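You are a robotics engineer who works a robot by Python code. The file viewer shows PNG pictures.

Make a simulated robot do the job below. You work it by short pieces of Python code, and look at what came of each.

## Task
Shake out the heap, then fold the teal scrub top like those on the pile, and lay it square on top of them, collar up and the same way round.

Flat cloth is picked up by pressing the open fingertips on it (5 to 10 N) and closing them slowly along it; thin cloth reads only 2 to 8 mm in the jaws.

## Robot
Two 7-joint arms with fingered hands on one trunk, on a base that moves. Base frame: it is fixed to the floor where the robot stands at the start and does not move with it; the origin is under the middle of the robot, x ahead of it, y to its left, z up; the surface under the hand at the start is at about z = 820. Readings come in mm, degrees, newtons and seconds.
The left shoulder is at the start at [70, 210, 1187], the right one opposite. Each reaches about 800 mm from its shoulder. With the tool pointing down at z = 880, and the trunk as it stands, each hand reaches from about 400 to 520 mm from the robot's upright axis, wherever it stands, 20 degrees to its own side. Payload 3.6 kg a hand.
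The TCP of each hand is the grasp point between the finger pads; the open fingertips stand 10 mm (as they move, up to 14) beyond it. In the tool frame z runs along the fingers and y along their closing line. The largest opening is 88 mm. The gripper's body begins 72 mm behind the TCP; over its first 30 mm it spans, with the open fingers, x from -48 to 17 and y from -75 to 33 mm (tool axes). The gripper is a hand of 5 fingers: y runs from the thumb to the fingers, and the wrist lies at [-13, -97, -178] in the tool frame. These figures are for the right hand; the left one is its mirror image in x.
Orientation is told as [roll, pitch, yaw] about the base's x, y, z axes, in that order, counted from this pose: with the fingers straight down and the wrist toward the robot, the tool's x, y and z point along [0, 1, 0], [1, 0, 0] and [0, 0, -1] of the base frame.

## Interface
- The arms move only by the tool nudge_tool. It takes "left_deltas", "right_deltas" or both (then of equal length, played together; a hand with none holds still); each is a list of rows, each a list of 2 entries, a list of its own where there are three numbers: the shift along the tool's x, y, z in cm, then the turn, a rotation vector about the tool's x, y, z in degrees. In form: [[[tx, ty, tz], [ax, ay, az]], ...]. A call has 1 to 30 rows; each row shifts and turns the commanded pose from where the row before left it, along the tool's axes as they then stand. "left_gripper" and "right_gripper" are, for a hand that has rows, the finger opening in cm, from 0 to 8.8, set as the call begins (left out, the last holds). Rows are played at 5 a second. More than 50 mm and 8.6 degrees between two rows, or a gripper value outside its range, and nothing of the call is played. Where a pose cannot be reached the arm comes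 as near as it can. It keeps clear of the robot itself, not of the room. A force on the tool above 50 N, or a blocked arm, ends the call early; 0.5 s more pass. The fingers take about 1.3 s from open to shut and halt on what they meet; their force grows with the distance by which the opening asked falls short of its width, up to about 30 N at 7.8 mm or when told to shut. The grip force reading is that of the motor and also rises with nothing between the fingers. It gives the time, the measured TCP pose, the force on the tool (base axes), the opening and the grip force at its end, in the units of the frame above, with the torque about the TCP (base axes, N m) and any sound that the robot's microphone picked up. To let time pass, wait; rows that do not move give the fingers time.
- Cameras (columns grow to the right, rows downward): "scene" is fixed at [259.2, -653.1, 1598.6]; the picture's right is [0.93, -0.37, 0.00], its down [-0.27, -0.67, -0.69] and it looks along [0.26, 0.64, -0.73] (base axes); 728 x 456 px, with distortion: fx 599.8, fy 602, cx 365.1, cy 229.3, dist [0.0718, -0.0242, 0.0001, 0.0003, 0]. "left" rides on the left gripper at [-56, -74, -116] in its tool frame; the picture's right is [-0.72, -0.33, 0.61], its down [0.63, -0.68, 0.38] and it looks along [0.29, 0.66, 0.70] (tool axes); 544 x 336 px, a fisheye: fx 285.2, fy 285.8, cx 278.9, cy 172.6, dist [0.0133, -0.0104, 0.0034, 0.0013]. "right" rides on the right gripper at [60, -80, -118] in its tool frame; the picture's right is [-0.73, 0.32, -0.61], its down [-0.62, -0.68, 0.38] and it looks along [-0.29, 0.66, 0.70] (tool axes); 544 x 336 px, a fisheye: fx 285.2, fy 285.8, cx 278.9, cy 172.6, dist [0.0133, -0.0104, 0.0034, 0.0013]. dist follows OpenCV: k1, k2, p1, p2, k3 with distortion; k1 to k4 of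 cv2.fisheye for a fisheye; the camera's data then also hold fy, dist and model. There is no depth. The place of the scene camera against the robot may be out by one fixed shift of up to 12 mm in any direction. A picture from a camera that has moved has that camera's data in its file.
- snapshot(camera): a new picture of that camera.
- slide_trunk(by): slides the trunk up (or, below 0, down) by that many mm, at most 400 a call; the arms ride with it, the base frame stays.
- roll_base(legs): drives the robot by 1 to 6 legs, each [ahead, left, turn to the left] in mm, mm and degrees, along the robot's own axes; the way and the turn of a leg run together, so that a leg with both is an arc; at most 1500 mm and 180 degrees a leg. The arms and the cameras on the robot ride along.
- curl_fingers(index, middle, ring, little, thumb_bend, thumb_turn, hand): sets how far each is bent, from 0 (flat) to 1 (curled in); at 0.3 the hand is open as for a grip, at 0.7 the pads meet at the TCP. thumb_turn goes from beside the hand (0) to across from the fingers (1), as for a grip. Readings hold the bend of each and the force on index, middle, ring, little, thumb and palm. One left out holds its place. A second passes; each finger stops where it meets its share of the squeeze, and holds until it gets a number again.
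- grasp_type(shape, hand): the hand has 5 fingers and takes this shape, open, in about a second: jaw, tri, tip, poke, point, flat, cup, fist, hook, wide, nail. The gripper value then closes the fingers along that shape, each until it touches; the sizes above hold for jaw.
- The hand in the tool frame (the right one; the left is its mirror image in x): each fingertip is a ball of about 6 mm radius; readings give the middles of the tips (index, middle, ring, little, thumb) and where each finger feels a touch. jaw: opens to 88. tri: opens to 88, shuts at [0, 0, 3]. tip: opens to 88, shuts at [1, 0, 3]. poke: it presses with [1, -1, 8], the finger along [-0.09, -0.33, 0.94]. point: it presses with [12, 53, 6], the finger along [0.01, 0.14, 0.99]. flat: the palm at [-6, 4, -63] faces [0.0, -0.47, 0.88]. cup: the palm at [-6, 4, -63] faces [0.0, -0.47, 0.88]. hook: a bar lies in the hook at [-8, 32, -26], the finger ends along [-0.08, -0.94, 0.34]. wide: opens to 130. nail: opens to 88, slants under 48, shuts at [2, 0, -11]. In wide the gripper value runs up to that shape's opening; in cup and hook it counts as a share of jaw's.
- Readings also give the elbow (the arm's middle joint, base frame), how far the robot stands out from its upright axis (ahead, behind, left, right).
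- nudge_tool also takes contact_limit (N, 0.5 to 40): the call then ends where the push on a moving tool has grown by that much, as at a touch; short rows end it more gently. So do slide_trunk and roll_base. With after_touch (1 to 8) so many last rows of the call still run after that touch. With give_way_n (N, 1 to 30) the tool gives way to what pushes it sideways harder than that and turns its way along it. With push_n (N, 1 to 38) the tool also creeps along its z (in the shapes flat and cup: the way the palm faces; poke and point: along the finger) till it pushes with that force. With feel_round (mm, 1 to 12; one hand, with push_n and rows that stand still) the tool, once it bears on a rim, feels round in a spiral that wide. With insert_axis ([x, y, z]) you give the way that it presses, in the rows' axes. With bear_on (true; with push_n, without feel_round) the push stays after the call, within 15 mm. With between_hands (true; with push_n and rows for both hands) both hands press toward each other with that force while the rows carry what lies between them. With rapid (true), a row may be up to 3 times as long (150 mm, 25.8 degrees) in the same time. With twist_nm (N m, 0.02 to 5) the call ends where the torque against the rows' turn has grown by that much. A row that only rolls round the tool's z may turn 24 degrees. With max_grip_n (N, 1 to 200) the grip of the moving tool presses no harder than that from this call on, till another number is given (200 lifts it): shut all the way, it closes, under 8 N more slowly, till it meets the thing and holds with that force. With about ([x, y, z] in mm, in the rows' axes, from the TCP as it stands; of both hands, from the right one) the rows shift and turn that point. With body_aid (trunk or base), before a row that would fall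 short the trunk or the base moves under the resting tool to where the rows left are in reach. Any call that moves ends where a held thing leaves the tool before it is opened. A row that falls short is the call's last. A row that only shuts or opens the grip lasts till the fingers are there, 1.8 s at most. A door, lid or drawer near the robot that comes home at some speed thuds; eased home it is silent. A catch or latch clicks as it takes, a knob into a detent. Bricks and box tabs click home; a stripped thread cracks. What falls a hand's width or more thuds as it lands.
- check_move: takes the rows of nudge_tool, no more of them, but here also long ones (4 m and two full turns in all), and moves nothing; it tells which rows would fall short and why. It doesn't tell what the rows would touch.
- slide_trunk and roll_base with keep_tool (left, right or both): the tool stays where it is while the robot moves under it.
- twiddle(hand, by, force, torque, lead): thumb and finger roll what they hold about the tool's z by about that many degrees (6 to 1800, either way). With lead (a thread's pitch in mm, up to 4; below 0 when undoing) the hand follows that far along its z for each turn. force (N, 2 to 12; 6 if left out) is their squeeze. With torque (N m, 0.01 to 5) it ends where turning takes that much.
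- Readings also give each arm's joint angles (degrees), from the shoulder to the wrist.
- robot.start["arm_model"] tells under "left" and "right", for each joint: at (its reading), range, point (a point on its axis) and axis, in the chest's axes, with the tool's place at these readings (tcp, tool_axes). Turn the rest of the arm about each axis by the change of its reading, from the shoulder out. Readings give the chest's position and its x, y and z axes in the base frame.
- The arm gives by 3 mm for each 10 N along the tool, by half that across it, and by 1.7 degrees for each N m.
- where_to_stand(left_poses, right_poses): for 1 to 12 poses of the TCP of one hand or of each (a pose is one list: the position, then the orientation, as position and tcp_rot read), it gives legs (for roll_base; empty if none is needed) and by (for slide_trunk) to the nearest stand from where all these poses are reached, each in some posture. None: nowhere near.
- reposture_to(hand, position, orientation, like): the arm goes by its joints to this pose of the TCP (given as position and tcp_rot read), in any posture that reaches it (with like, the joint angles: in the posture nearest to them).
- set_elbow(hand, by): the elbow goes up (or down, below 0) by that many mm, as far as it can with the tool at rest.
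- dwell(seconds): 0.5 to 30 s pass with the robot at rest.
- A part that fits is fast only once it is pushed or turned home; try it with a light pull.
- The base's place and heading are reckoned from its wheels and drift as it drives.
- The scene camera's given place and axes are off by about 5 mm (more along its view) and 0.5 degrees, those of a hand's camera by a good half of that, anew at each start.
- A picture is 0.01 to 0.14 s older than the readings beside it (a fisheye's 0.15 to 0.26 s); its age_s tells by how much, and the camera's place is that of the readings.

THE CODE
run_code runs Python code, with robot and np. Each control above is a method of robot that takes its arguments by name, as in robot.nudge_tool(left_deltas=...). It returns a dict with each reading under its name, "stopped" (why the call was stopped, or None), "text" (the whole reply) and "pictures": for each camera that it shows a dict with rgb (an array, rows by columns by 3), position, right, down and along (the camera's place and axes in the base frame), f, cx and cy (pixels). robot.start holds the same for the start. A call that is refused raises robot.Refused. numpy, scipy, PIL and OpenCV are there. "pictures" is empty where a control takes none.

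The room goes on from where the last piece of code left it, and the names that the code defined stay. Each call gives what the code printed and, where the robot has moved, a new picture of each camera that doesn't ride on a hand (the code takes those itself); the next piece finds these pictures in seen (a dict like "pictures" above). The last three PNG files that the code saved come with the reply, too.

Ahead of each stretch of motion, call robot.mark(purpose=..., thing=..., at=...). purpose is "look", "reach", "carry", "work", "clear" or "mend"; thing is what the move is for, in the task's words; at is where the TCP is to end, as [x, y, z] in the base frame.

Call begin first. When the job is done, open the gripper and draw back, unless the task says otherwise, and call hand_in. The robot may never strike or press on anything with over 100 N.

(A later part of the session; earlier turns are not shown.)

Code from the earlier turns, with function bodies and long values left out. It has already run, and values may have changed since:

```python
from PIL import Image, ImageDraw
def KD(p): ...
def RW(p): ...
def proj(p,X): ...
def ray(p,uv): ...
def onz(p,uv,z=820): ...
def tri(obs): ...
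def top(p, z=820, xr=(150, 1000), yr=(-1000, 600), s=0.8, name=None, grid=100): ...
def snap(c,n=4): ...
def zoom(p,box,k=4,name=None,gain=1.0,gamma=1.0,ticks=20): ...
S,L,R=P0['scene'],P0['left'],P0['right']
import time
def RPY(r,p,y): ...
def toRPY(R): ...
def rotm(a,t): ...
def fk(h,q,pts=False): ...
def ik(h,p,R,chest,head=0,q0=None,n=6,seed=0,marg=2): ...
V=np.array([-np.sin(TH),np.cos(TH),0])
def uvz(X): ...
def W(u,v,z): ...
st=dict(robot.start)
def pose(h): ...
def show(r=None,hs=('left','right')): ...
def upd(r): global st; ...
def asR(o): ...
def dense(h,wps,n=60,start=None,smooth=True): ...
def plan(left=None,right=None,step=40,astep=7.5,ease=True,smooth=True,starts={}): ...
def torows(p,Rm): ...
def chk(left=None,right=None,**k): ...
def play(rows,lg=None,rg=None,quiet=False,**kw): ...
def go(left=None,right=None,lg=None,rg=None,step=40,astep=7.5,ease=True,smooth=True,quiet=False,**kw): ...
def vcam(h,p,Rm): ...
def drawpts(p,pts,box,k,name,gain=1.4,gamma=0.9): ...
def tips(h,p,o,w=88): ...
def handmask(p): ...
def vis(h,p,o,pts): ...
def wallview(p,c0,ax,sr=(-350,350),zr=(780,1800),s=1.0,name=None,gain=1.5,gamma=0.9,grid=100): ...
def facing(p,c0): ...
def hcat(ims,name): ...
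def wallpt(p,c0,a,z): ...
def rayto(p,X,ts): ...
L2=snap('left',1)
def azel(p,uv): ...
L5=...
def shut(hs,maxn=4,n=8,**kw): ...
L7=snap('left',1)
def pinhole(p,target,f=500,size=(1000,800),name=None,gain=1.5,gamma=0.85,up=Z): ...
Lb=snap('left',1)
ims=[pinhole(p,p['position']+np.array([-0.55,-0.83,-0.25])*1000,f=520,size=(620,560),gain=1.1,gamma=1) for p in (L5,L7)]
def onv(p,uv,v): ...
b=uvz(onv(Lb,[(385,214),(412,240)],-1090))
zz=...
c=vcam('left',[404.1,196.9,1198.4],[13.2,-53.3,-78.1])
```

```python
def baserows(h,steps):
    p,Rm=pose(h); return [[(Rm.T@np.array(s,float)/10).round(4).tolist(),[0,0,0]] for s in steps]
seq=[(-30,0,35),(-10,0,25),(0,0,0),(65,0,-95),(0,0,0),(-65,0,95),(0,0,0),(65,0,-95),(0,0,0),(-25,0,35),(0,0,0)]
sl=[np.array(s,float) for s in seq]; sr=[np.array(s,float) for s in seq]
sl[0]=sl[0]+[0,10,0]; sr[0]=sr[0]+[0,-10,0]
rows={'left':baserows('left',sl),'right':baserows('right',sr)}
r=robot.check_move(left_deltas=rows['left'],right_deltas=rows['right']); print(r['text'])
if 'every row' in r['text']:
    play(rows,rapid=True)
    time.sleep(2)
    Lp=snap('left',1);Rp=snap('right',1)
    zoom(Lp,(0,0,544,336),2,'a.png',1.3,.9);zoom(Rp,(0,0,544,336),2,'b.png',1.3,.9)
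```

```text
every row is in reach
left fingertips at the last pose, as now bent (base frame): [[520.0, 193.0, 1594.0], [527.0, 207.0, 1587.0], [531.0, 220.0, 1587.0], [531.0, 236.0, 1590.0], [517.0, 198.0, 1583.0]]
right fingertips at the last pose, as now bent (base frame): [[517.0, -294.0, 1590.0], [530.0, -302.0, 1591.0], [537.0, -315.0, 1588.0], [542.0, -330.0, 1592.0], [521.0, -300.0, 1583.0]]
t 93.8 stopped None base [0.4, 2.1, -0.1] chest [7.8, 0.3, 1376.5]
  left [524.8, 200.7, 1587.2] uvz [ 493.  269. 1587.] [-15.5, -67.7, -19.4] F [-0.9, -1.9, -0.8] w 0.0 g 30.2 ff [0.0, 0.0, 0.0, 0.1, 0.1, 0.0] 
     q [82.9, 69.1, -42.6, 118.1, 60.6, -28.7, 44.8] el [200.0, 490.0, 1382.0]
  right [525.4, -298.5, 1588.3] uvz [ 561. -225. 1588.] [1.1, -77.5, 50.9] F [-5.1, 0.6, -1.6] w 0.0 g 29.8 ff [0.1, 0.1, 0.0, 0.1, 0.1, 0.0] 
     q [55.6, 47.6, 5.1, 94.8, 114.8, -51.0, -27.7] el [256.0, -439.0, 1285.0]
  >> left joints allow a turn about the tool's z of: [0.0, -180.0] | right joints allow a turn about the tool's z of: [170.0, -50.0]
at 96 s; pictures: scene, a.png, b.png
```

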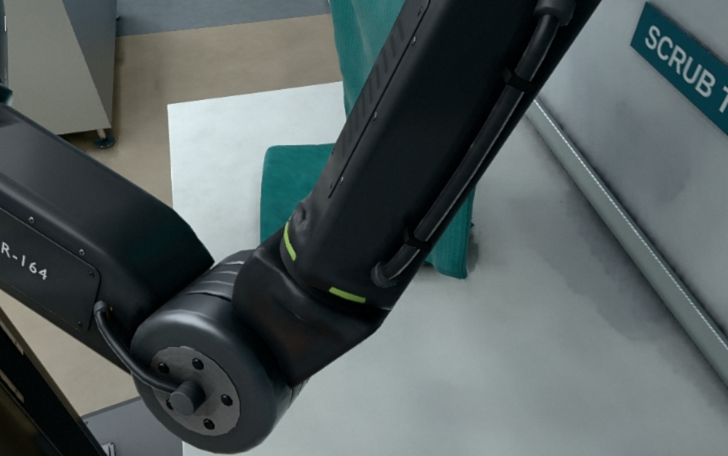

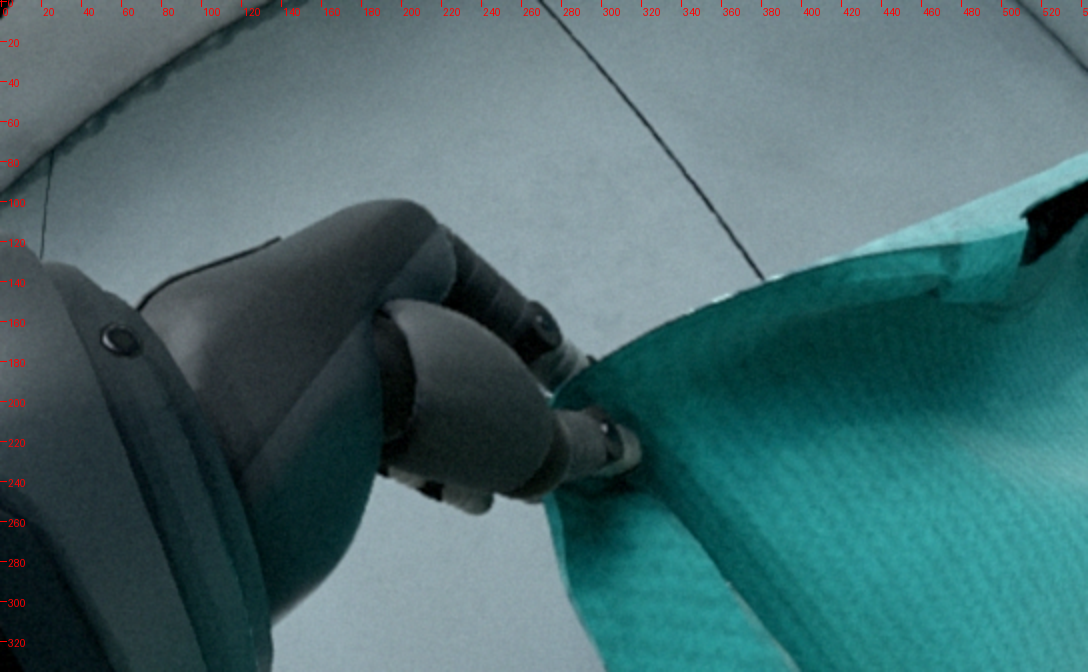

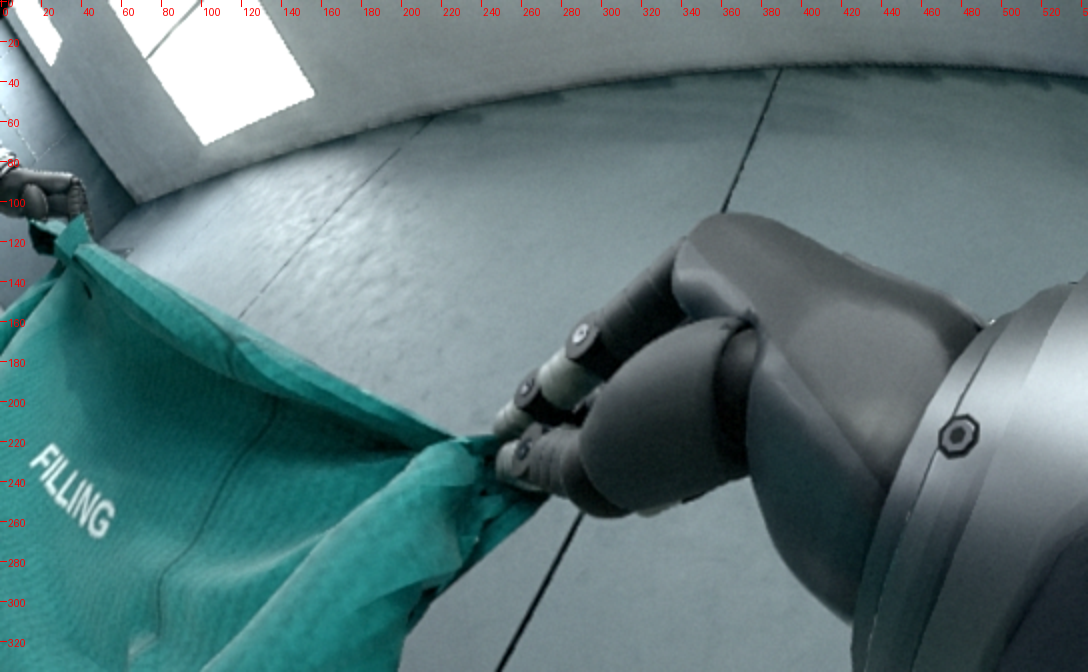

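```python
def TO(r,p,y): return RPY(r,p,y-7.7)   # orientation with yaw told in the table's frame
def stance(bu,bv,psi,cz): return W(bu,bv,cz),psi-7.7
def iks(h,p,Rm,s,q0=None,n=4):
    ch,hd=s; 
    if q0 is None: q0=[20,50,-30,90,80,-40,20] if h=='left' else [0,60,10,100,80,-40,0]
    e,q=ik(h,p,Rm,ch,hd,q0=np.array(q0,float),n=n)
    PP=fk(h,q,True)[2]; Rc=rotm([0,0,1],np.radians(hd))
    return round(e,1),q.round().tolist(),'el',uvz(ch+Rc@PP[3]).round().tolist(),'wr(body)',PP[5].round().tolist()
for bu,psi,d in [(-40,-35,260),(-40,-30,200),(-60,-40,280),(-20,-40,300),(-20,-30,260)]:
    print('---',bu,psi,d)
    for z,cz,pl,pr in ((1560,1376,-68,-78),(880,1150,-35,-35)):
        s=stance(bu,-400,psi,cz); v=-400-d
        print(z,'L',iks('left',W(710,v,z),TO(-10,pl,-85),s)); print(z,'R',iks('right',W(210,v-15,z),TO(0,pr,-35),s))
```

```text
--- -40 -35 260
1560 L (np.float64(34.8), [101.0, 20.0, -45.0, 11.0, 142.0, -60.0, -73.0], 'el', [420.0, -361.0, 1452.0], 'wr(body)', [627.0, 376.0, 148.0])
1560 R (np.float64(50.9), [-2.0, 145.0, 63.0, 142.0, 52.0, -79.0, 113.0], 'el', [-176.0, -747.0, 1643.0], 'wr(body)', [178.0, -94.0, 194.0])
880 L (np.float64(45.1), [69.0, 17.0, -39.0, 11.0, 119.0, -58.0, -89.0], 'el', [414.0, -369.0, 1062.0], 'wr(body)', [626.0, 356.0, -170.0])
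880 R (np.float64(7.1), [-36.0, -6.0, -28.0, 142.0, -43.0, -39.0, 20.0], 'el', [-208.0, -481.0, 891.0], 'wr(body)', [182.0, -89.0, -187.0])
--- -40 -30 200
1560 L (np.float64(34.2), [100.0, 19.0, -38.0, 11.0, 137.0, -65.0, -72.0], 'el', [414.0, -324.0, 1452.0], 'wr(body)', [628.0, 370.0, 148.0])
1560 R (np.float64(63.0), [5.0, 145.0, 70.0, 142.0, 66.0, -79.0, 108.0], 'el', [-174.0, -740.0, 1644.0], 'wr(body)', [130.0, -85.0, 209.0])
880 L (np.float64(43.5), [69.0, 17.0, -48.0, 11.0, 127.0, -61.0, -90.0], 'el', [409.0, -332.0, 1063.0], 'wr(body)', [627.0, 350.0, -170.0])
880 R (np.float64(2.8), [-34.0, 5.0, -45.0, 142.0, -68.0, -55.0, 45.0], 'el', [-224.0, -545.0, 884.0], 'wr(body)', [142.0, -55.0, -183.0])
--- -60 -40 280
1560 L (np.float64(41.6), [100.0, 24.0, -39.0, 11.0, 135.0, -59.0, -73.0], 'el', [411.0, -378.0, 1451.0], 'wr(body)', [612.0, 422.0, 146.0])
1560 R (np.float64(31.0), [49.0, -21.0, -33.0, 142.0, -37.0, -79.0, 3.0], 'el', [112.0, -654.0, 1210.0], 'wr(body)', [229.0, -57.0, 118.0])
880 L (np.float64(52.1), [69.0, 22.0, -45.0, 11.0, 127.0, -56.0, -89.0], 'el', [405.0, -386.0, 1063.0], 'wr(body)', [612.0, 402.0, -169.0])
880 R (np.float64(0.0), [-17.0, 8.0, -37.0, 138.0, -39.0, -56.0, 32.0], 'el', [-213.0, -581.0, 852.0], 'wr(body)', [217.0, -81.0, -180.0])
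--- -20 -40 300
1560 L (np.float64(20.1), [101.0, 21.0, -40.0, 11.0, 136.0, -61.0, -72.0], 'el', [446.0, -390.0, 1454.0], 'wr(body)', [619.0, 396.0, 152.0])
1560 R (np.float64(50.5), [168.0, 41.0, -114.0, 142.0, 41.0, -79.0, 110.0], 'el', [-169.0, -781.0, 1619.0], 'wr(body)', [204.0, -111.0, 186.0])
880 L (np.float64(31.1), [68.0, 19.0, -36.0, 11.0, 118.0, -58.0, -88.0], 'el', [439.0, -398.0, 1060.0], 'wr(body)', [619.0, 377.0, -174.0])
880 R (np.float64(9.5), [-31.0, -0.0, -23.0, 142.0, -29.0, -41.0, 15.0], 'el', [-197.0, -509.0, 873.0], 'wr(body)', [202.0, -117.0, -190.0])
--- -20 -30 260
1560 L (np.float64(33.3), [100.0, 13.0, -38.0, 11.0, 136.0, -60.0, -73.0], 'el', [425.0, -353.0, 1452.0], 'wr(body)', [642.0, 311.0, 148.0])
1560 R (np.float64(63.0), [10.0, 145.0, 59.0, 142.0, 65.0, -79.0, 109.0], 'el', [-172.0, -732.0, 1641.0], 'wr(body)', [149.0, -99.0, 211.0])
880 L (np.float64(44.0), [69.0, 11.0, -39.0, 11.0, 117.0, -57.0, -88.0], 'el', [419.0, -361.0, 1062.0], 'wr(body)', [638.0, 292.0, -171.0])
880 R (np.float64(24.8), [-51.0, -19.0, -20.0, 142.0, -40.0, -19.0, 12.0], 'el', [-187.0, -418.0, 947.0], 'wr(body)', [157.0, -103.0, -208.0])
at 96 s; pictures: none, as the robot has not moved
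```

```python
def iks(h,p,Rm,s,q0=None,n=3):
    ch,hd=s; 
    if q0 is None: q0=[20,50,-30,90,80,-40,20] if h=='left' else [0,60,10,100,80,-40,0]
    e,q=ik(h,p,Rm,ch,hd,q0=np.array(q0,float),n=n)
    PP=fk(h,q,True)[2]; Rc=rotm([0,0,1],np.radians(hd))
    return f"e{e:.0f} q{q.round().astype(int).tolist()} el{uvz(ch+Rc@PP[3]).round().astype(int).tolist()} wr{PP[5].round().astype(int).tolist()}"
for bu,psi,d in [(30,-55,340),(40,-60,380),(60,-60,350),(60,-70,400),(30,-65,350)]:
    print('---',bu,psi,d)
    for z,cz,pl,pr in ((1560,1376,-68,-78),(1050,1376,-40,-40),(880,1200,-35,-35)):
        s=stance(bu,-700+d,psi,cz); v=-700
        print(z,'L',iks('left',W(710,v,z),TO(-10,pl,-90),s)); print(z,'R',iks('right',W(210,v-15,z),TO(0,pr,-35),s))
```

```text
--- 30 -55 340
1560 L e0 q[84, 41, -19, 45, 116, -61, -52] el[539, -377, 1380] wr[532, 510, 159]
1560 R e39 q[168, 40, -124, 142, 22, -66, 124] el[-210, -693, 1618] wr[234, -123, 166]
1050 L e8 q[57, 32, -37, 11, 137, -65, -100] el[499, -406, 1247] wr[534, 497, -251]
1050 R e0 q[-20, 23, -32, 130, -31, -31, 39] el[-231, -534, 1097] wr[221, -133, -252]
880 L e4 q[59, 32, -40, 11, 132, -65, -95] el[502, -410, 1081] wr[543, 497, -232]
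880 R e0 q[-14, 27, -36, 133, -26, -42, 40] el[-230, -571, 923] wr[228, -130, -230]
--- 40 -60 380
1560 L e0 q[82, 44, -17, 48, 113, -58, -50] el[551, -367, 1373] wr[515, 526, 159]
1560 R e14 q[130, 52, -96, 142, 8, -66, 104] el[-220, -737, 1510] wr[267, -143, 137]
1050 L e5 q[55, 33, -30, 11, 133, -64, -100] el[509, -396, 1246] wr[520, 516, -253]
1050 R e0 q[-9, 28, -35, 126, -22, -30, 40] el[-230, -530, 1098] wr[262, -141, -252]
880 L e1 q[57, 33, -29, 12, 124, -63, -94] el[512, -399, 1079] wr[530, 516, -234]
880 R e0 q[-5, 30, -37, 128, -15, -39, 37] el[-227, -552, 926] wr[268, -138, -230]
--- 60 -60 350
1560 L e0 q[74, 50, -15, 63, 115, -54, -42] el[579, -362, 1347] wr[479, 524, 159]
1560 R e39 q[168, 45, -127, 142, 15, -57, 126] el[-226, -669, 1603] wr[243, -143, 166]
1050 L e0 q[35, 37, -7, 41, 115, -60, -85] el[517, -356, 1189] wr[489, 518, -256]
1050 R e0 q[-15, 31, -36, 130, -30, -30, 46] el[-234, -542, 1108] wr[226, -144, -252]
880 L e0 q[35, 40, -14, 46, 114, -57, -78] el[525, -347, 1021] wr[495, 515, -234]
880 R e0 q[-13, 31, -37, 133, -20, -39, 37] el[-228, -553, 930] wr[232, -141, -230]
--- 60 -70 400
1560 L e0 q[71, 60, -13, 63, 116, -52, -42] el[583, -354, 1349] wr[428, 582, 159]
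1560 R e0 q[83, 38, -52, 138, 7, -61, 73] el[-186, -734, 1366] wr[290, -123, 126]
1050 L e0 q[29, 41, 5, 41, 112, -59, -85] el[519, -353, 1188] wr[439, 578, -256]
1050 R e0 q[1, 27, -41, 120, -8, -27, 30] el[-218, -501, 1095] wr[294, -119, -252]
880 L e0 q[29, 44, -1, 46, 111, -57, -77] el[526, -344, 1019] wr[445, 576, -234]
880 R e0 q[5, 28, -44, 122, -4, -36, 29] el[-217, -522, 924] wr[300, -115, -230]
--- 30 -65 350
1560 L e0 q[76, 56, -14, 55, 118, -59, -47] el[554, -379, 1361] wr[445, 591, 159]
1560 R e7 q[123, 41, -88, 142, 7, -74, 103] el[-205, -764, 1516] wr[249, -97, 131]
1050 L e0 q[40, 41, -3, 26, 115, -67, -93] el[504, -394, 1216] wr[455, 586, -256]
1050 R e0 q[-7, 23, -43, 124, -25, -32, 37] el[-229, -532, 1087] wr[250, -96, -252]
880 L e0 q[38, 44, -9, 34, 115, -63, -84] el[508, -380, 1040] wr[461, 583, -234]
880 R e0 q[-3, 24, -45, 127, -18, -41, 34] el[-224, -552, 912] wr[256, -93, -230]
at 96 s; pictures: none, as the robot has not moved
```

```python
print('hem corner', [onz(snap('scene',1),[(466,279)],z).round().tolist() for z in (960,1000,1040)])
bu,psi=60,-65
for bv,v,z,cz,pl,pr,yr in ((-300,-735,1530,1376,-68,-78,-35),(-300,-735,1380,1230,-68,-78,-35),(-300,-735,1150,1230,-55,-55,-35),(-300,-715,990,1230,-45,-45,-30),(-300,-660,940,1230,-40,-40,-25),(200,-125,860,1230,-32,-30,-20)):
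    s=stance(bu,bv,psi,cz)
    print(z,'L',iks('left',W(722,v,z),TO(-10,pl,-90),s)); print(z,'R',iks('right',W(222,v-15,z),TO(0,pr,yr),s))
print('cabinet foot',uvz(onz(S,[(106,143)],0)).round())
```

```text
hem corner [[[577.0, -228.0, 960.0]], [[557.0, -254.0, 1000.0]], [[537.0, -281.0, 1040.0]]]
1530 L e0 q[77, 44, -12, 49, 110, -56, -52] el[566, -388, 1353] wr[514, 538, 129]
1530 R e0 q[61, 33, -34, 138, 7, -57, 53] el[-134, -735, 1267] wr[315, -151, 96]
1380 L e0 q[76, 44, -11, 50, 110, -56, -52] el[566, -387, 1203] wr[514, 538, 125]
1380 R e0 q[61, 34, -36, 138, 6, -56, 55] el[-141, -735, 1123] wr[315, -151, 92]
1150 L e0 q[48, 45, -6, 56, 115, -54, -64] el[552, -349, 1104] wr[513, 539, -60]
1150 R e0 q[28, 38, -38, 141, 1, -51, 45] el[-199, -650, 1019] wr[308, -155, -57]
990 L e0 q[41, 42, -11, 44, 120, -56, -80] el[537, -343, 1074] wr[501, 544, -186]
990 R e0 q[6, 35, -37, 130, 1, -32, 31] el[-224, -565, 973] wr[306, -157, -183]
940 L e0 q[30, 44, -2, 49, 115, -59, -79] el[529, -306, 1050] wr[456, 565, -220]
940 R e0 q[-1, 33, -40, 130, 1, -30, 24] el[-232, -530, 964] wr[272, -143, -216]
860 L e0 q[30, 43, -5, 38, 115, -61, -86] el[526, 190, 1046] wr[435, 575, -275]
860 R e0 q[-4, 30, -43, 122, 9, -31, 11] el[-225, -10, 956] wr[263, -128, -264]
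cabinet foot [[-218. 1603.    0.]]
at 97 s; pictures: none, as the robot has not moved
```

```python
def basepose(): b=st['robot x, y, heading']; return np.array([b[0],b[1],0.]),b[2]
def rel(p,Rm,bu,bv,psi):
    # pose that, in the present stand, equals (p,Rm) in the stand (bu,bv,psi)
    b,hd=basepose(); Q=rotm([0,0,1],np.radians(hd-(psi-7.7))); return b+Q@(np.array(p)-W(bu,bv,0)),Q@Rm
def legto(bu,bv,psi):
    b,hd=basepose(); th=np.radians(psi-7.7-hd); d=(rotm([0,0,1],np.radians(hd)).T@(W(bu,bv,0)-b))[:2]
    if abs(th)>1e-4: d=np.linalg.solve(np.array([[np.sin(th),-(1-np.cos(th))],[1-np.cos(th),np.sin(th)]])/th,d)
    return [round(float(d[0]),1),round(float(d[1]),1),round(float(np.degrees(th)),2)]
def wherebase(): b,hd=basepose(); return uvz(b).round()[:2].tolist(),round(hd+7.7,1)
stn=(60,-300,-65)
wl=[rel(W(722,-735,1535),TO(-10,-68,-90),*stn)]; wr=[rel(W(222,-750,1535),TO(0,-78,-35),*stn)]
print(wl[0][0].round(),wr[0][0].round(),legto(*stn))
r=chk(left=wl,right=wr)
if 'every row' in r['text']:
    robot.mark(purpose="carry",thing="scrub top, to lay it face down on the table",at=W(722,-125,850).round().tolist())
    go(left=wl,right=wr)
```

```text
[ 675.  417. 1535.] [ 477.  -42. 1535.] [211.5, -252.8, -72.6]
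8 rows: every row is in reach
left fingertips at the last pose, as now bent (base frame): [[671.0, 409.0, 1543.0], [676.0, 423.0, 1535.0], [682.0, 436.0, 1537.0], [682.0, 452.0, 1541.0], [668.0, 414.0, 1533.0]]
right fingertips at the last pose, as now bent (base frame): [[471.0, -37.0, 1538.0], [481.0, -50.0, 1538.0], [482.0, -64.0, 1535.0], [481.0, -80.0, 1539.0], [473.0, -44.0, 1530.0]]
t 100.1 stopped None base [0.2, 2.1, -0.1] chest [4.0, 1.3, 1376.4]
  left [669.8, 417.2, 1539.2] uvz [ 608.  503. 1539.] [-9.9, -68.5, -25.2] F [-1.1, -2.0, -0.5] w 0.0 g 29.9 ff [0.0, 0.1, 0.1, 0.1, 0.1, 0.0] 
     q [79.7, 51.5, -27.6, 52.2, 126.0, -49.4, -54.1] el [273.0, 442.0, 1366.0]
  right [471.4, -43.5, 1537.4] uvz [ 473.   20. 1537.] [-0.5, -78.2, 30.5] F [-4.8, 0.8, -1.8] w 0.0 g 29.7 ff [0.1, 0.0, 0.0, 0.0, 0.0, 0.0] 
     q [55.0, 20.1, -24.4, 139.2, 11.7, -62.3, 36.4] el [324.0, -305.0, 1231.0]
  >> left joints allow a turn about the tool's z of: [20.0, -30.0] | right joints allow a turn about the tool's z of: [30.0, -310.0]
at 100 s; pictures: scene
```

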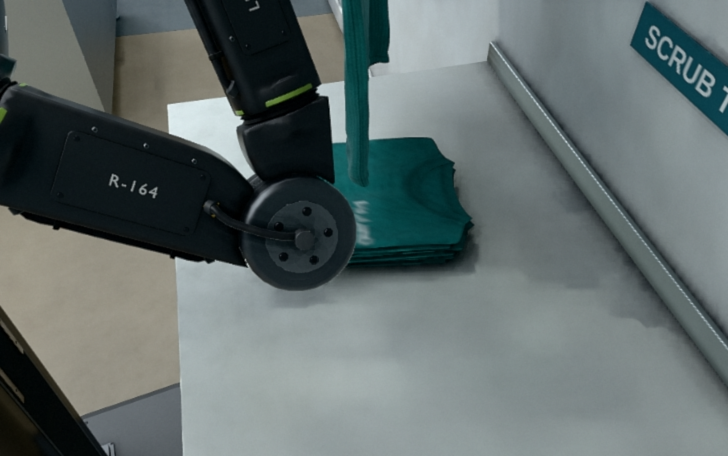

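```python
r=upd(robot.roll_base(legs=[legto(*stn)])); show(r); print(wherebase())
Lp=snap('left',1);Rp=snap('right',1)
zoom(Lp,(0,0,544,336),2,'a.png',1.3,.9);zoom(Rp,(0,0,544,336),2,'b.png',1.3,.9)
```

```text
t 106.7 stopped None base [18.4, -314.6, -71.2] chest [21.2, -315.9, 1376.3]
  left [629.4, -812.6, 1539.1] uvz [ 733. -721. 1539.] [-9.0, -68.3, -97.3] F [-2.1, 0.6, -0.3] w 0.0 g 30.4 ff [0.0, 0.0, 0.1, 0.1, 0.1, 0.1] 
     q [80.0, 51.3, -27.7, 51.8, 125.8, -49.8, -54.3] el [525.0, -429.0, 1367.0]
  right [129.8, -773.3, 1537.1] uvz [ 232. -749. 1537.] [-0.5, -78.5, -40.7] F [-1.4, 4.6, -2.1] w 0.0 g 29.8 ff [0.0, 0.0, 0.0, 0.0, 0.1, 0.0] 
     q [54.6, 20.1, -24.5, 139.1, 11.4, -61.6, 36.4] el [-165.0, -716.0, 1229.0]
  >> cut short: leg 1
([60.0, -309.0], -63.5)
at 107 s; pictures: scene, a.png, b.png
```

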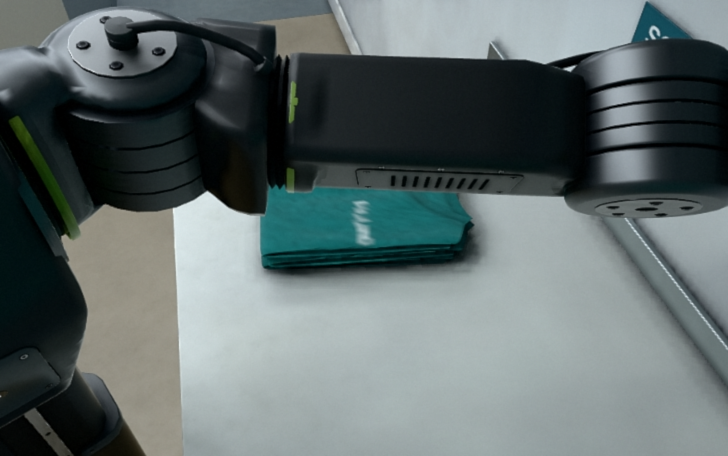

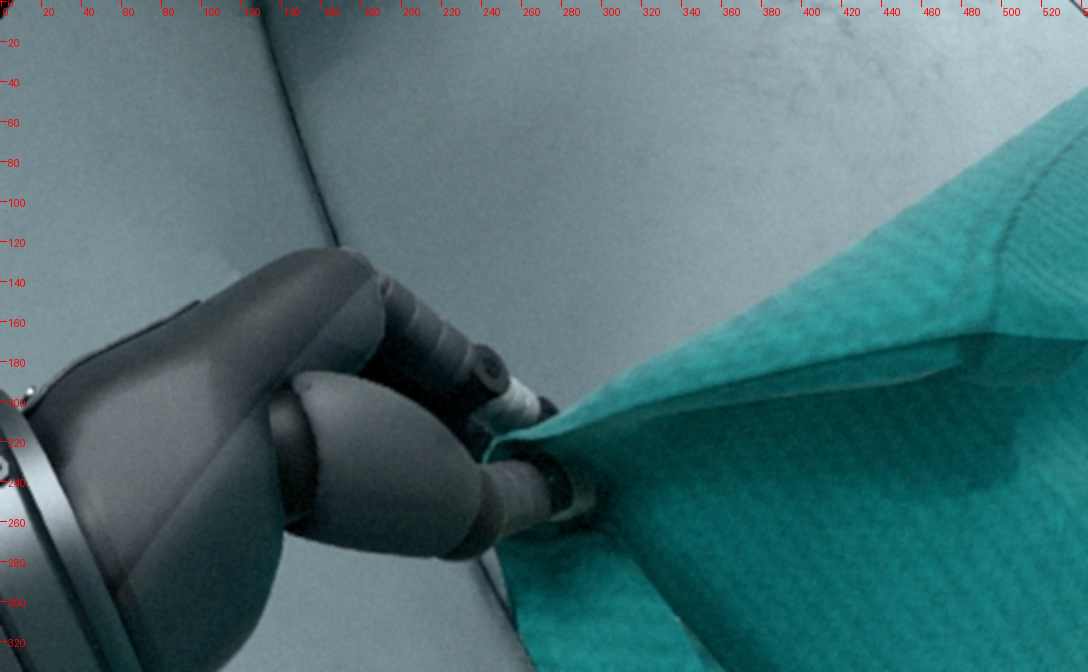

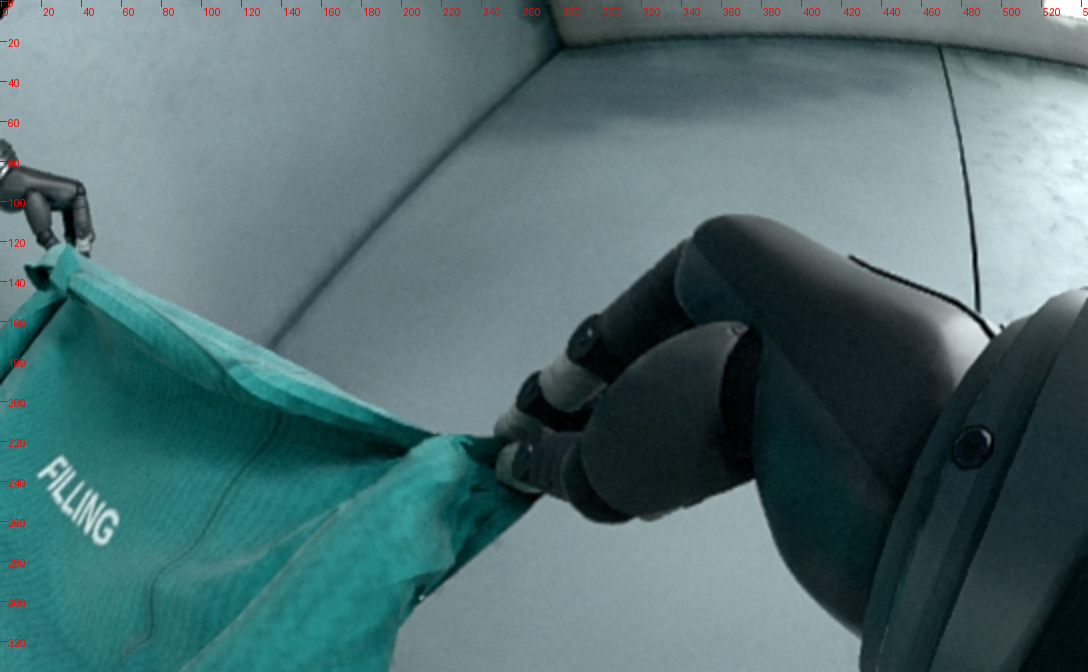

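```python
print(st['text'])
for h,p in (('left',Lp),('right',Rp)):
    t,Rm=pose(h); print(h,(Rm.T@(p['position']-t)).round(1),(RW(p)@Rm).round(3).tolist(),p['f'],p['cx'],p['cy'])
    print(proj(p,t+np.array(st[h+'_fingertips'])@Rm.T).round())
```

```text
t: 106.7
left_position: [629.4, -812.6, 1539.1]
left_tcp_rot: [-9.0, -68.3, -97.3]
left_ft_force: [-2.1, 0.6, -0.3]
left_wrist_torque: [0.07, 0.03, 0.13]
left_gripper_width: 0.0
left_gripper_force: 30.4
left_shape: jaw
left_bend: [0.66, 0.73, 0.72, 0.72, 0.7, 1.0]
left_finger forces: [0.0, 0.0, 0.1, 0.1, 0.1, 0.1]
left_fingertips: [[-6.2, 6.2, 4.7], [9.2, -4.4, 2.8], [23.5, -0.3, 0.4], [36.6, 0.2, -9.7], [-3.1, -4.6, 2.9]]
left_joint angles: [80.0, 51.3, -27.7, 51.8, 125.8, -49.8, -54.3]
left_elbow: [525.0, -429.0, 1367.0]
right_position: [129.8, -773.3, 1537.1]
right_tcp_rot: [-0.5, -78.5, -40.7]
right_ft_force: [-1.4, 4.6, -2.1]
right_wrist_torque: [-0.01, -0.1, -0.24]
right_gripper_width: 0.0
right_gripper_force: 29.8
right_shape: jaw
right_bend: [0.71, 0.7, 0.72, 0.72, 0.71, 1.0]
right_finger forces: [0.0, 0.0, 0.0, 0.0, 0.1, 0.0]
right_fingertips: [[6.4, 1.1, 2.9], [-9.6, 2.2, 4.7], [-22.8, -2.4, 0.1], [-36.1, -0.3, -10.1], [0.0, -6.8, 3.1]]
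right_joint angles: [54.6, 20.1, -24.5, 139.1, 11.4, -61.6, 36.4]
right_elbow: [-165.0, -716.0, 1229.0]
trunk travel left (down, up): [-912.0, 28.0]
robot x, y, heading: [18.4, -314.6, -71.2]
stands out: [690.0, 270.0, 600.0, 370.0]
chest position: [21.2, -315.9, 1376.3]
chest axes: [[0.3221, -0.9467, -0.0034], [0.9467, 0.3221, -0.0006], [0.0017, -0.003, 1.0]]
cut short: leg 1
left [ -69.   -72.2 -112.9] [[-0.728, -0.319, 0.607], [0.622, -0.679, 0.389], [0.288, 0.661, 0.693]] 285.2 278.9 172.6
[[280. 231.]
 [263. 262.]
 [240. 267.]
 [212. 274.]
 [280. 250.]]
right [  61.7  -77.3 -117.5] [[-0.725, 0.325, -0.607], [-0.626, -0.679, 0.384], [-0.288, 0.659, 0.695]] 285.2 278.9 172.6
[[265. 224.]
 [285. 239.]
 [304. 257.]
 [333. 262.]
 [268. 243.]]
at 107 s; pictures: none, as the robot has not moved
```

```python
r=upd(robot.dwell(seconds=0.5)); show(r); print(wherebase())
Lp=snap('left',1);Rp=snap('right',1);Sp=snap('scene',2)
for h,p in (('left',Lp),('right',Rp)):
    t,Rm=pose(h); print(h,(Rm.T@(p['position']-t)).round(1),(RW(p)@Rm).round(3).tolist())
    drawpts(p,t+np.array(st[h+'_fingertips'])@Rm.T,(180,140,380,300),4,h+'.png')
hcat([Image.open('left.png'),Image.open('right.png')],'a.png')
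ch=np.array(st['chest position']); Rc=np.array(st['chest axes']).T
for h in ('left','right'):
    p,Rm,PP=fk(h,st[h+'_joint angles'],True); print(h,(ch+Rc@p).round(),toRPY(Rc@Rm).round(1))
PP=fk('left',st['left_joint angles'],True)[2]
drawpts(Sp,ch+PP@Rc.T,(0,0,728,456),1.5,'b.png')
```

```text
t 110.7 stopped None base [18.4, -314.5, -71.2] chest [21.8, -315.3, 1376.4]
  left [629.8, -812.1, 1538.7] uvz [ 733. -720. 1539.] [-9.1, -68.4, -97.2] F [-1.8, 0.2, -0.1] w 0.0 g 30.6 ff [0.0, 0.0, 0.0, 0.0, 0.0, 0.0] 
     q [79.9, 51.4, -27.7, 52.0, 125.8, -49.6, -54.2] el [525.0, -428.0, 1366.0]
  right [130.6, -772.4, 1537.3] uvz [ 233. -748. 1537.] [-0.7, -78.5, -40.4] F [-1.6, 4.4, -1.3] w 0.0 g 30.0 ff [0.0, 0.1, 0.1, 0.0, 0.0, 0.1] 
     q [54.7, 20.1, -24.5, 139.1, 11.4, -61.7, 36.4] el [-165.0, -716.0, 1229.0]
([60.0, -309.0], -63.5)
left [ -69.4  -71.8 -112.4] [[-0.728, -0.32, 0.606], [0.622, -0.68, 0.388], [0.288, 0.66, 0.694]]
right [  60.2  -77.4 -117.3] [[-0.725, 0.324, -0.609], [-0.625, -0.68, 0.383], [-0.29, 0.658, 0.695]]
left [ 631. -809. 1540.] [ -9.3 -68.5 -97. ]
right [ 132. -769. 1538.] [ -1.5 -78.5 -39.7]
at 111 s; pictures: scene, right.png, a.png, b.png
```

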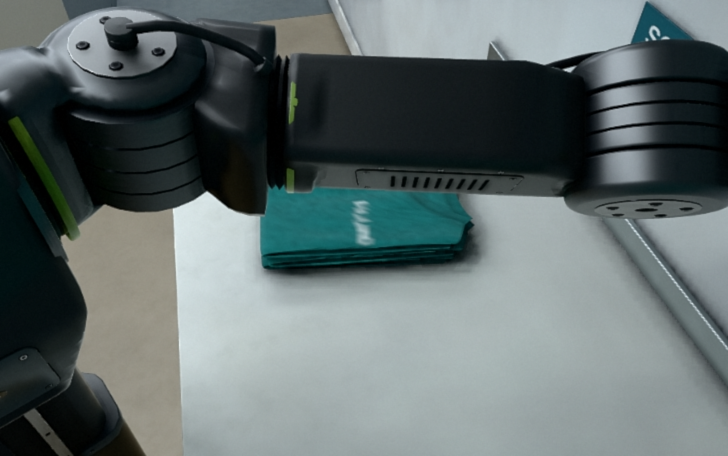

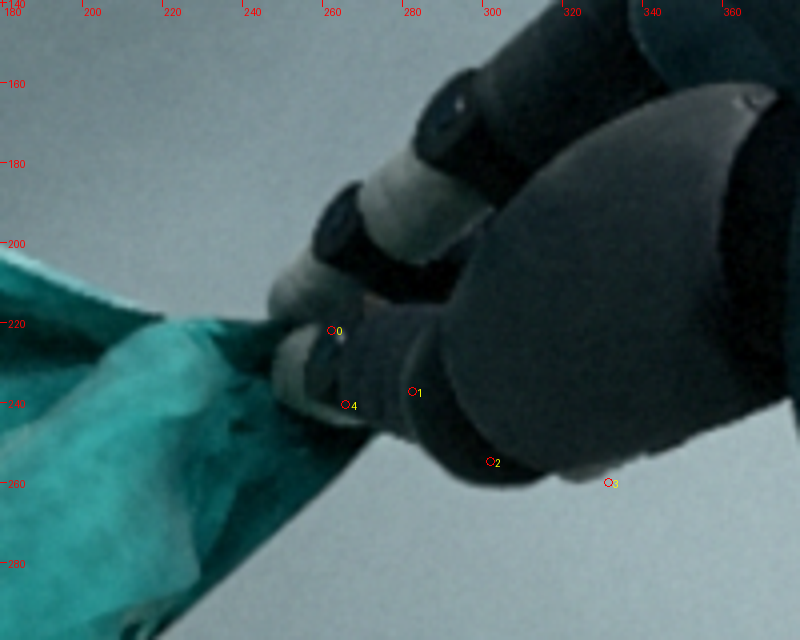

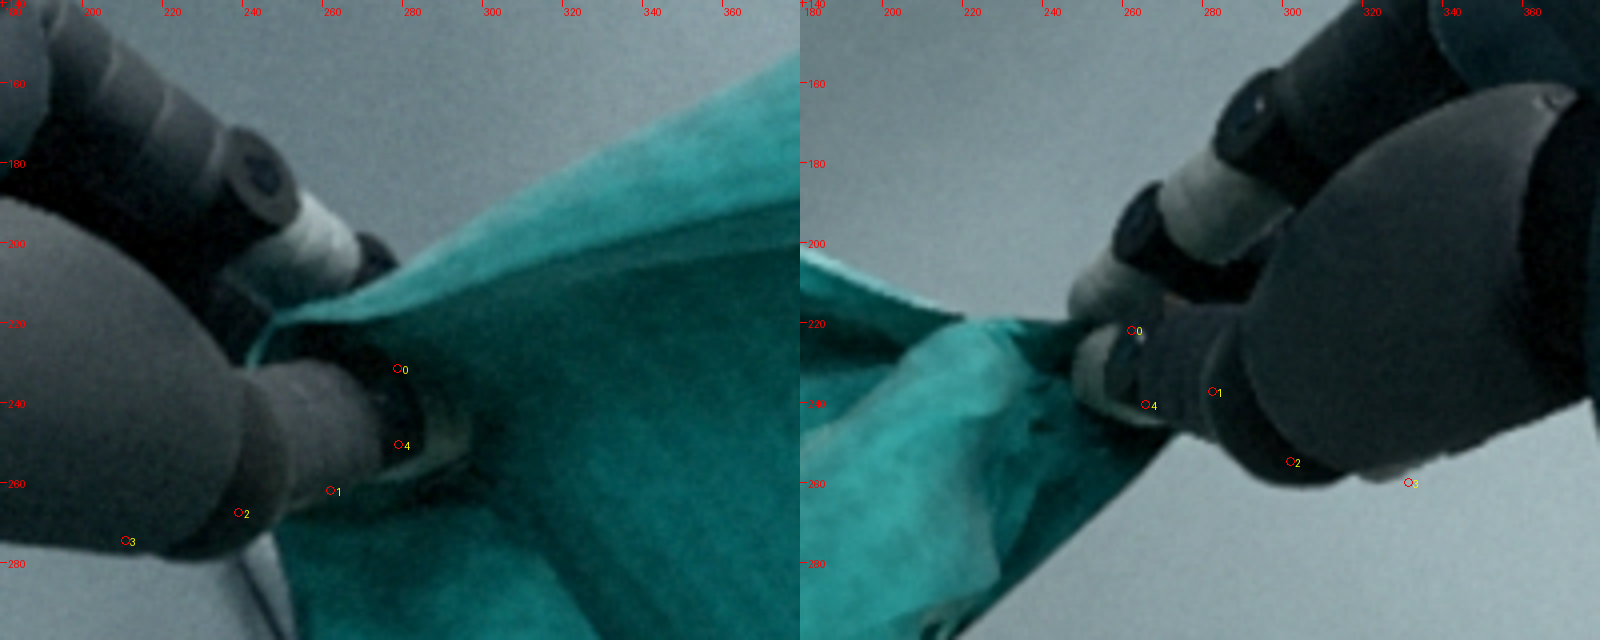

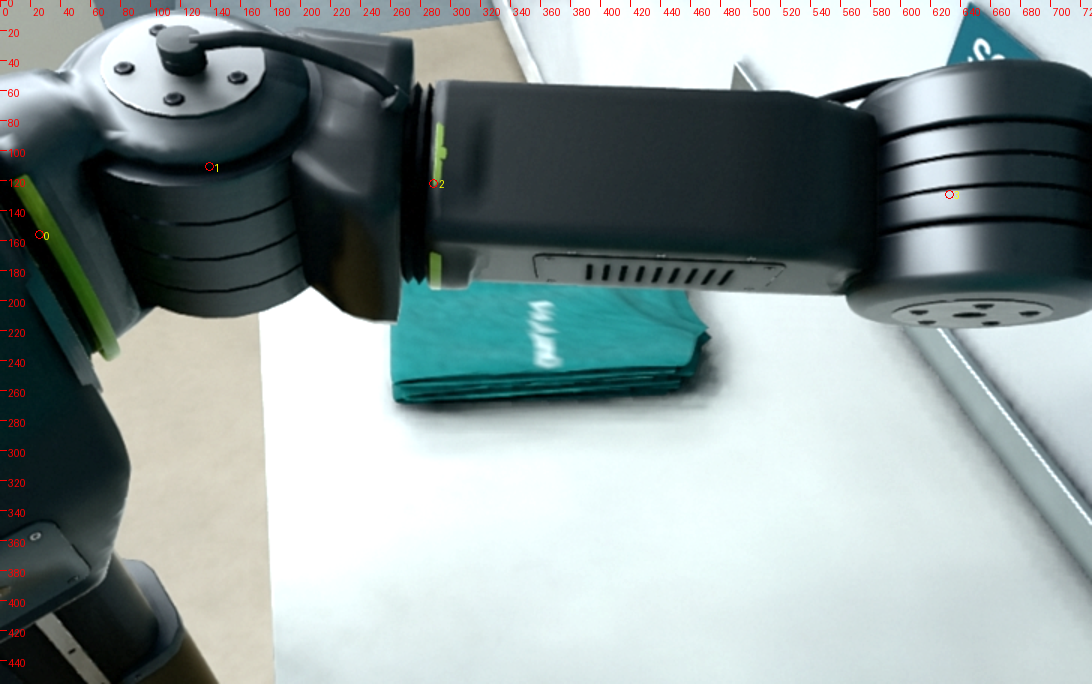

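```python
r=upd(robot.slide_trunk(by=-125)); 
wl=[(W(724,-735,1170),TO(-10,-55,-90)),(W(724,-712,1000),TO(-10,-45,-90)),(W(724,-660,945),TO(-10,-40,-90))]
wr=[(W(224,-752,1170),TO(0,-55,-35)),(W(224,-730,1000),TO(0,-45,-30)),(W(224,-678,945),TO(0,-40,-25))]
r=chk(left=wl,right=wr)
if 'every row' in r['text']:
    go(left=wl,right=wr)
    Lp=snap('left',1);Rp=snap('right',1)
    zoom(Lp,(0,0,544,336),2,'a.png',1.3,.9);zoom(Rp,(0,0,544,336),2,'b.png',1.3,.9)
```

```text
14 rows: right hand would fall short: row 4 (row 4: joint 4 at its end (1 is at the shoulder); short by 29.0 mm and 3.0 degrees; another posture of the arm reaches the last pose; with body_aid the robot looks for a place from which the rows are in reach)
left fingertips at the last pose, as now bent (base frame): [[621.0, -758.0, 946.0], [638.0, -752.0, 939.0], [651.0, -756.0, 941.0], [666.0, -754.0, 948.0], [626.0, -749.0, 940.0]]
right fingertips at the last pose, as now bent (base frame): [[137.0, -698.0, 943.0], [130.0, -713.0, 942.0], [118.0, -721.0, 943.0], [106.0, -729.0, 952.0], [128.0, -700.0, 938.0]]
at 113 s; pictures: scene
```

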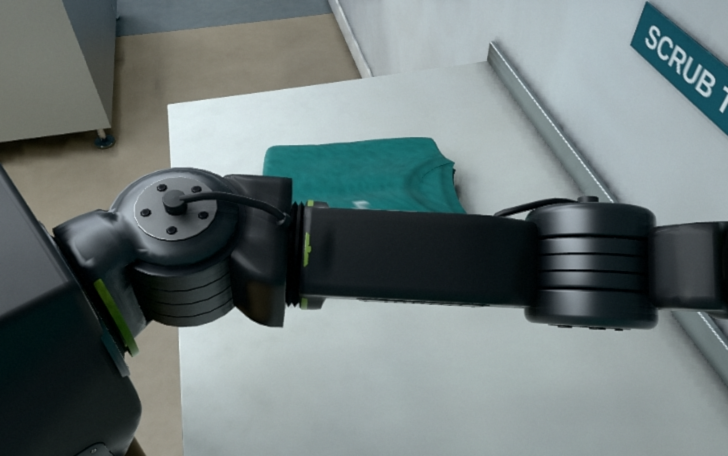

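```python
wl=[(W(733,-745,1280),TO(-10,-60,-90)),(W(732,-742,1150),TO(-10,-53,-90)),(W(728,-712,1000),TO(-10,-45,-90)),(W(724,-660,945),TO(-10,-40,-90))]
wr=[(W(235,-790,1280),TO(0,-64,-25)),(W(234,-785,1150),TO(0,-53,-25)),(W(228,-735,1000),TO(0,-45,-25)),(W(224,-678,945),TO(0,-40,-25))]
r=chk(left=wl,right=wr)
if 'every row' in r['text']:
    go(left=wl,right=wr)
    Lp=snap('left',1);Rp=snap('right',1)
    zoom(Lp,(0,0,544,336),2,'a.png',1.3,.9);zoom(Rp,(0,0,544,336),2,'b.png',1.3,.9)
```

```text
14 rows: every row is in reach
left fingertips at the last pose, as now bent (base frame): [[621.0, -758.0, 946.0], [638.0, -752.0, 940.0], [651.0, -757.0, 941.0], [666.0, -754.0, 948.0], [626.0, -749.0, 940.0]]
right fingertips at the last pose, as now bent (base frame): [[137.0, -699.0, 943.0], [130.0, -713.0, 942.0], [118.0, -721.0, 943.0], [106.0, -729.0, 952.0], [128.0, -700.0, 938.0]]
t 117.9 stopped None base [18.4, -314.5, -71.2] chest [20.9, -313.8, 1252.0]
  left [629.7, -751.7, 945.2] uvz [ 725. -661.  945.] [-10.0, -40.1, -97.7] F [-2.5, -0.1, 0.0] w 0.0 g 30.0 ff [0.0, 0.1, 0.1, 0.1, 0.0, 0.1] 
     q [33.6, 48.0, -20.9, 44.4, 134.8, -55.1, -87.3] el [495.0, -372.0, 1090.0]
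  right [131.6, -702.0, 944.8] uvz [ 224. -678.  945.] [0.0, -39.9, -32.7] F [-0.3, 2.7, -2.3] w 0.0 g 30.1 ff [0.0, 0.0, 0.1, 0.0, 0.0, 0.0] 
     q [-7.0, 30.9, -36.0, 129.2, 1.7, -27.6, 18.8] el [-296.0, -482.0, 979.0]
  >> left joints allow a turn about the tool's z of: [10.0, -40.0] | right joints allow a turn about the tool's z of: [40.0, -100.0]
at 118 s; pictures: scene, a.png, b.png
```

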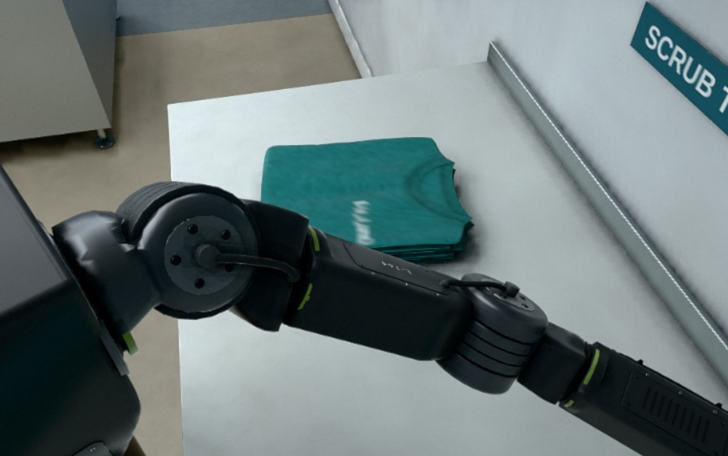

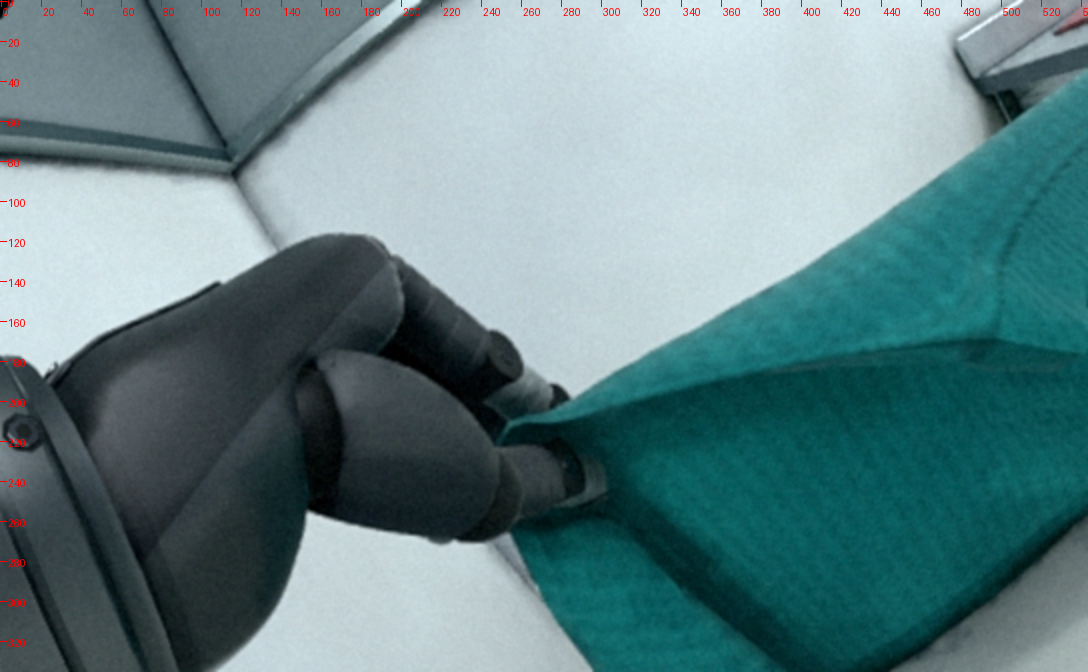

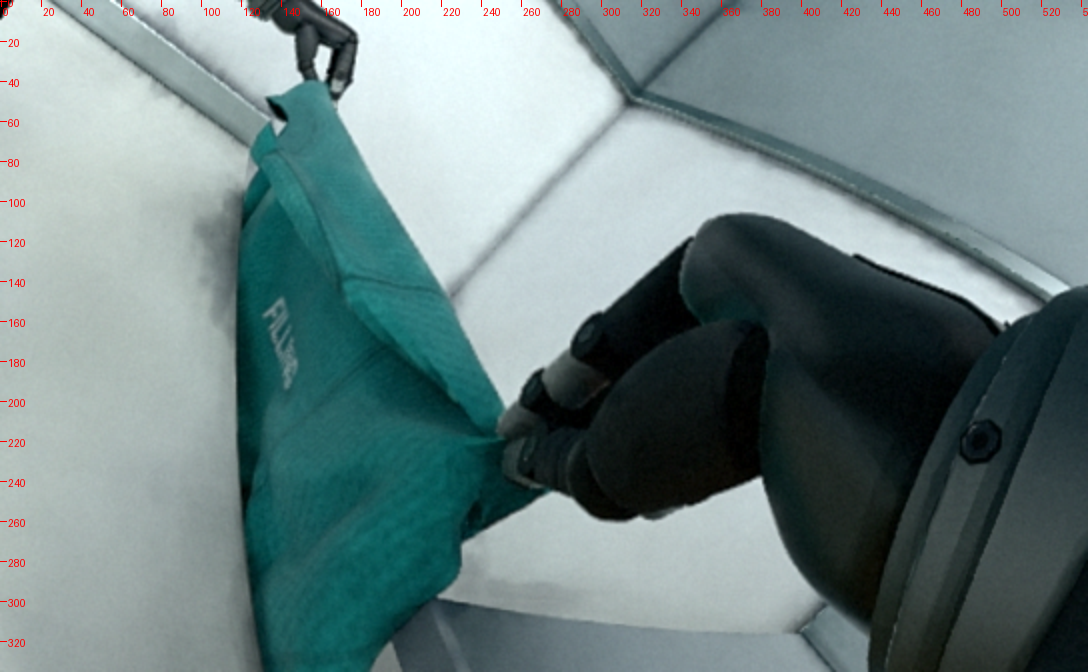

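```python
leg=legto(58,165,wherebase()[1]); leg[2]=0; print(leg)
r=upd(robot.roll_base(legs=[leg])); show(r); print(wherebase())
Lp=snap('left',1);Rp=snap('right',1)
zoom(Lp,(0,0,544,336),2,'a.png',1.3,.9);zoom(Rp,(0,0,544,336),2,'b.png',1.3,.9)
```

```text
[-425.4, 209.5, 0]
t 123.7 stopped None base [87.0, 161.3, -71.2] chest [85.4, 159.6, 1252.0]
  left [693.7, -278.2, 945.2] uvz [ 725. -183.  945.] [-10.0, -40.2, -97.7] F [-2.4, 0.1, 0.1] w 0.0 g 30.1 ff [0.0, 0.1, 0.1, 0.0, 0.0, 0.0] 
     q [33.3, 48.0, -20.8, 44.6, 134.9, -55.1, -87.3] el [559.0, 101.0, 1089.0]
  right [195.7, -229.2, 945.0] uvz [ 225. -201.  945.] [-0.1, -40.0, -32.7] F [0.2, 2.9, -1.3] w 0.0 g 29.9 ff [0.0, 0.0, 0.0, 0.1, 0.0, 0.0] 
     q [-7.0, 30.9, -36.0, 129.2, 1.7, -27.6, 18.7] el [-232.0, -10.0, 979.0]
([65.0, 172.0], -63.5)
at 124 s; pictures: scene, a.png, b.png
```

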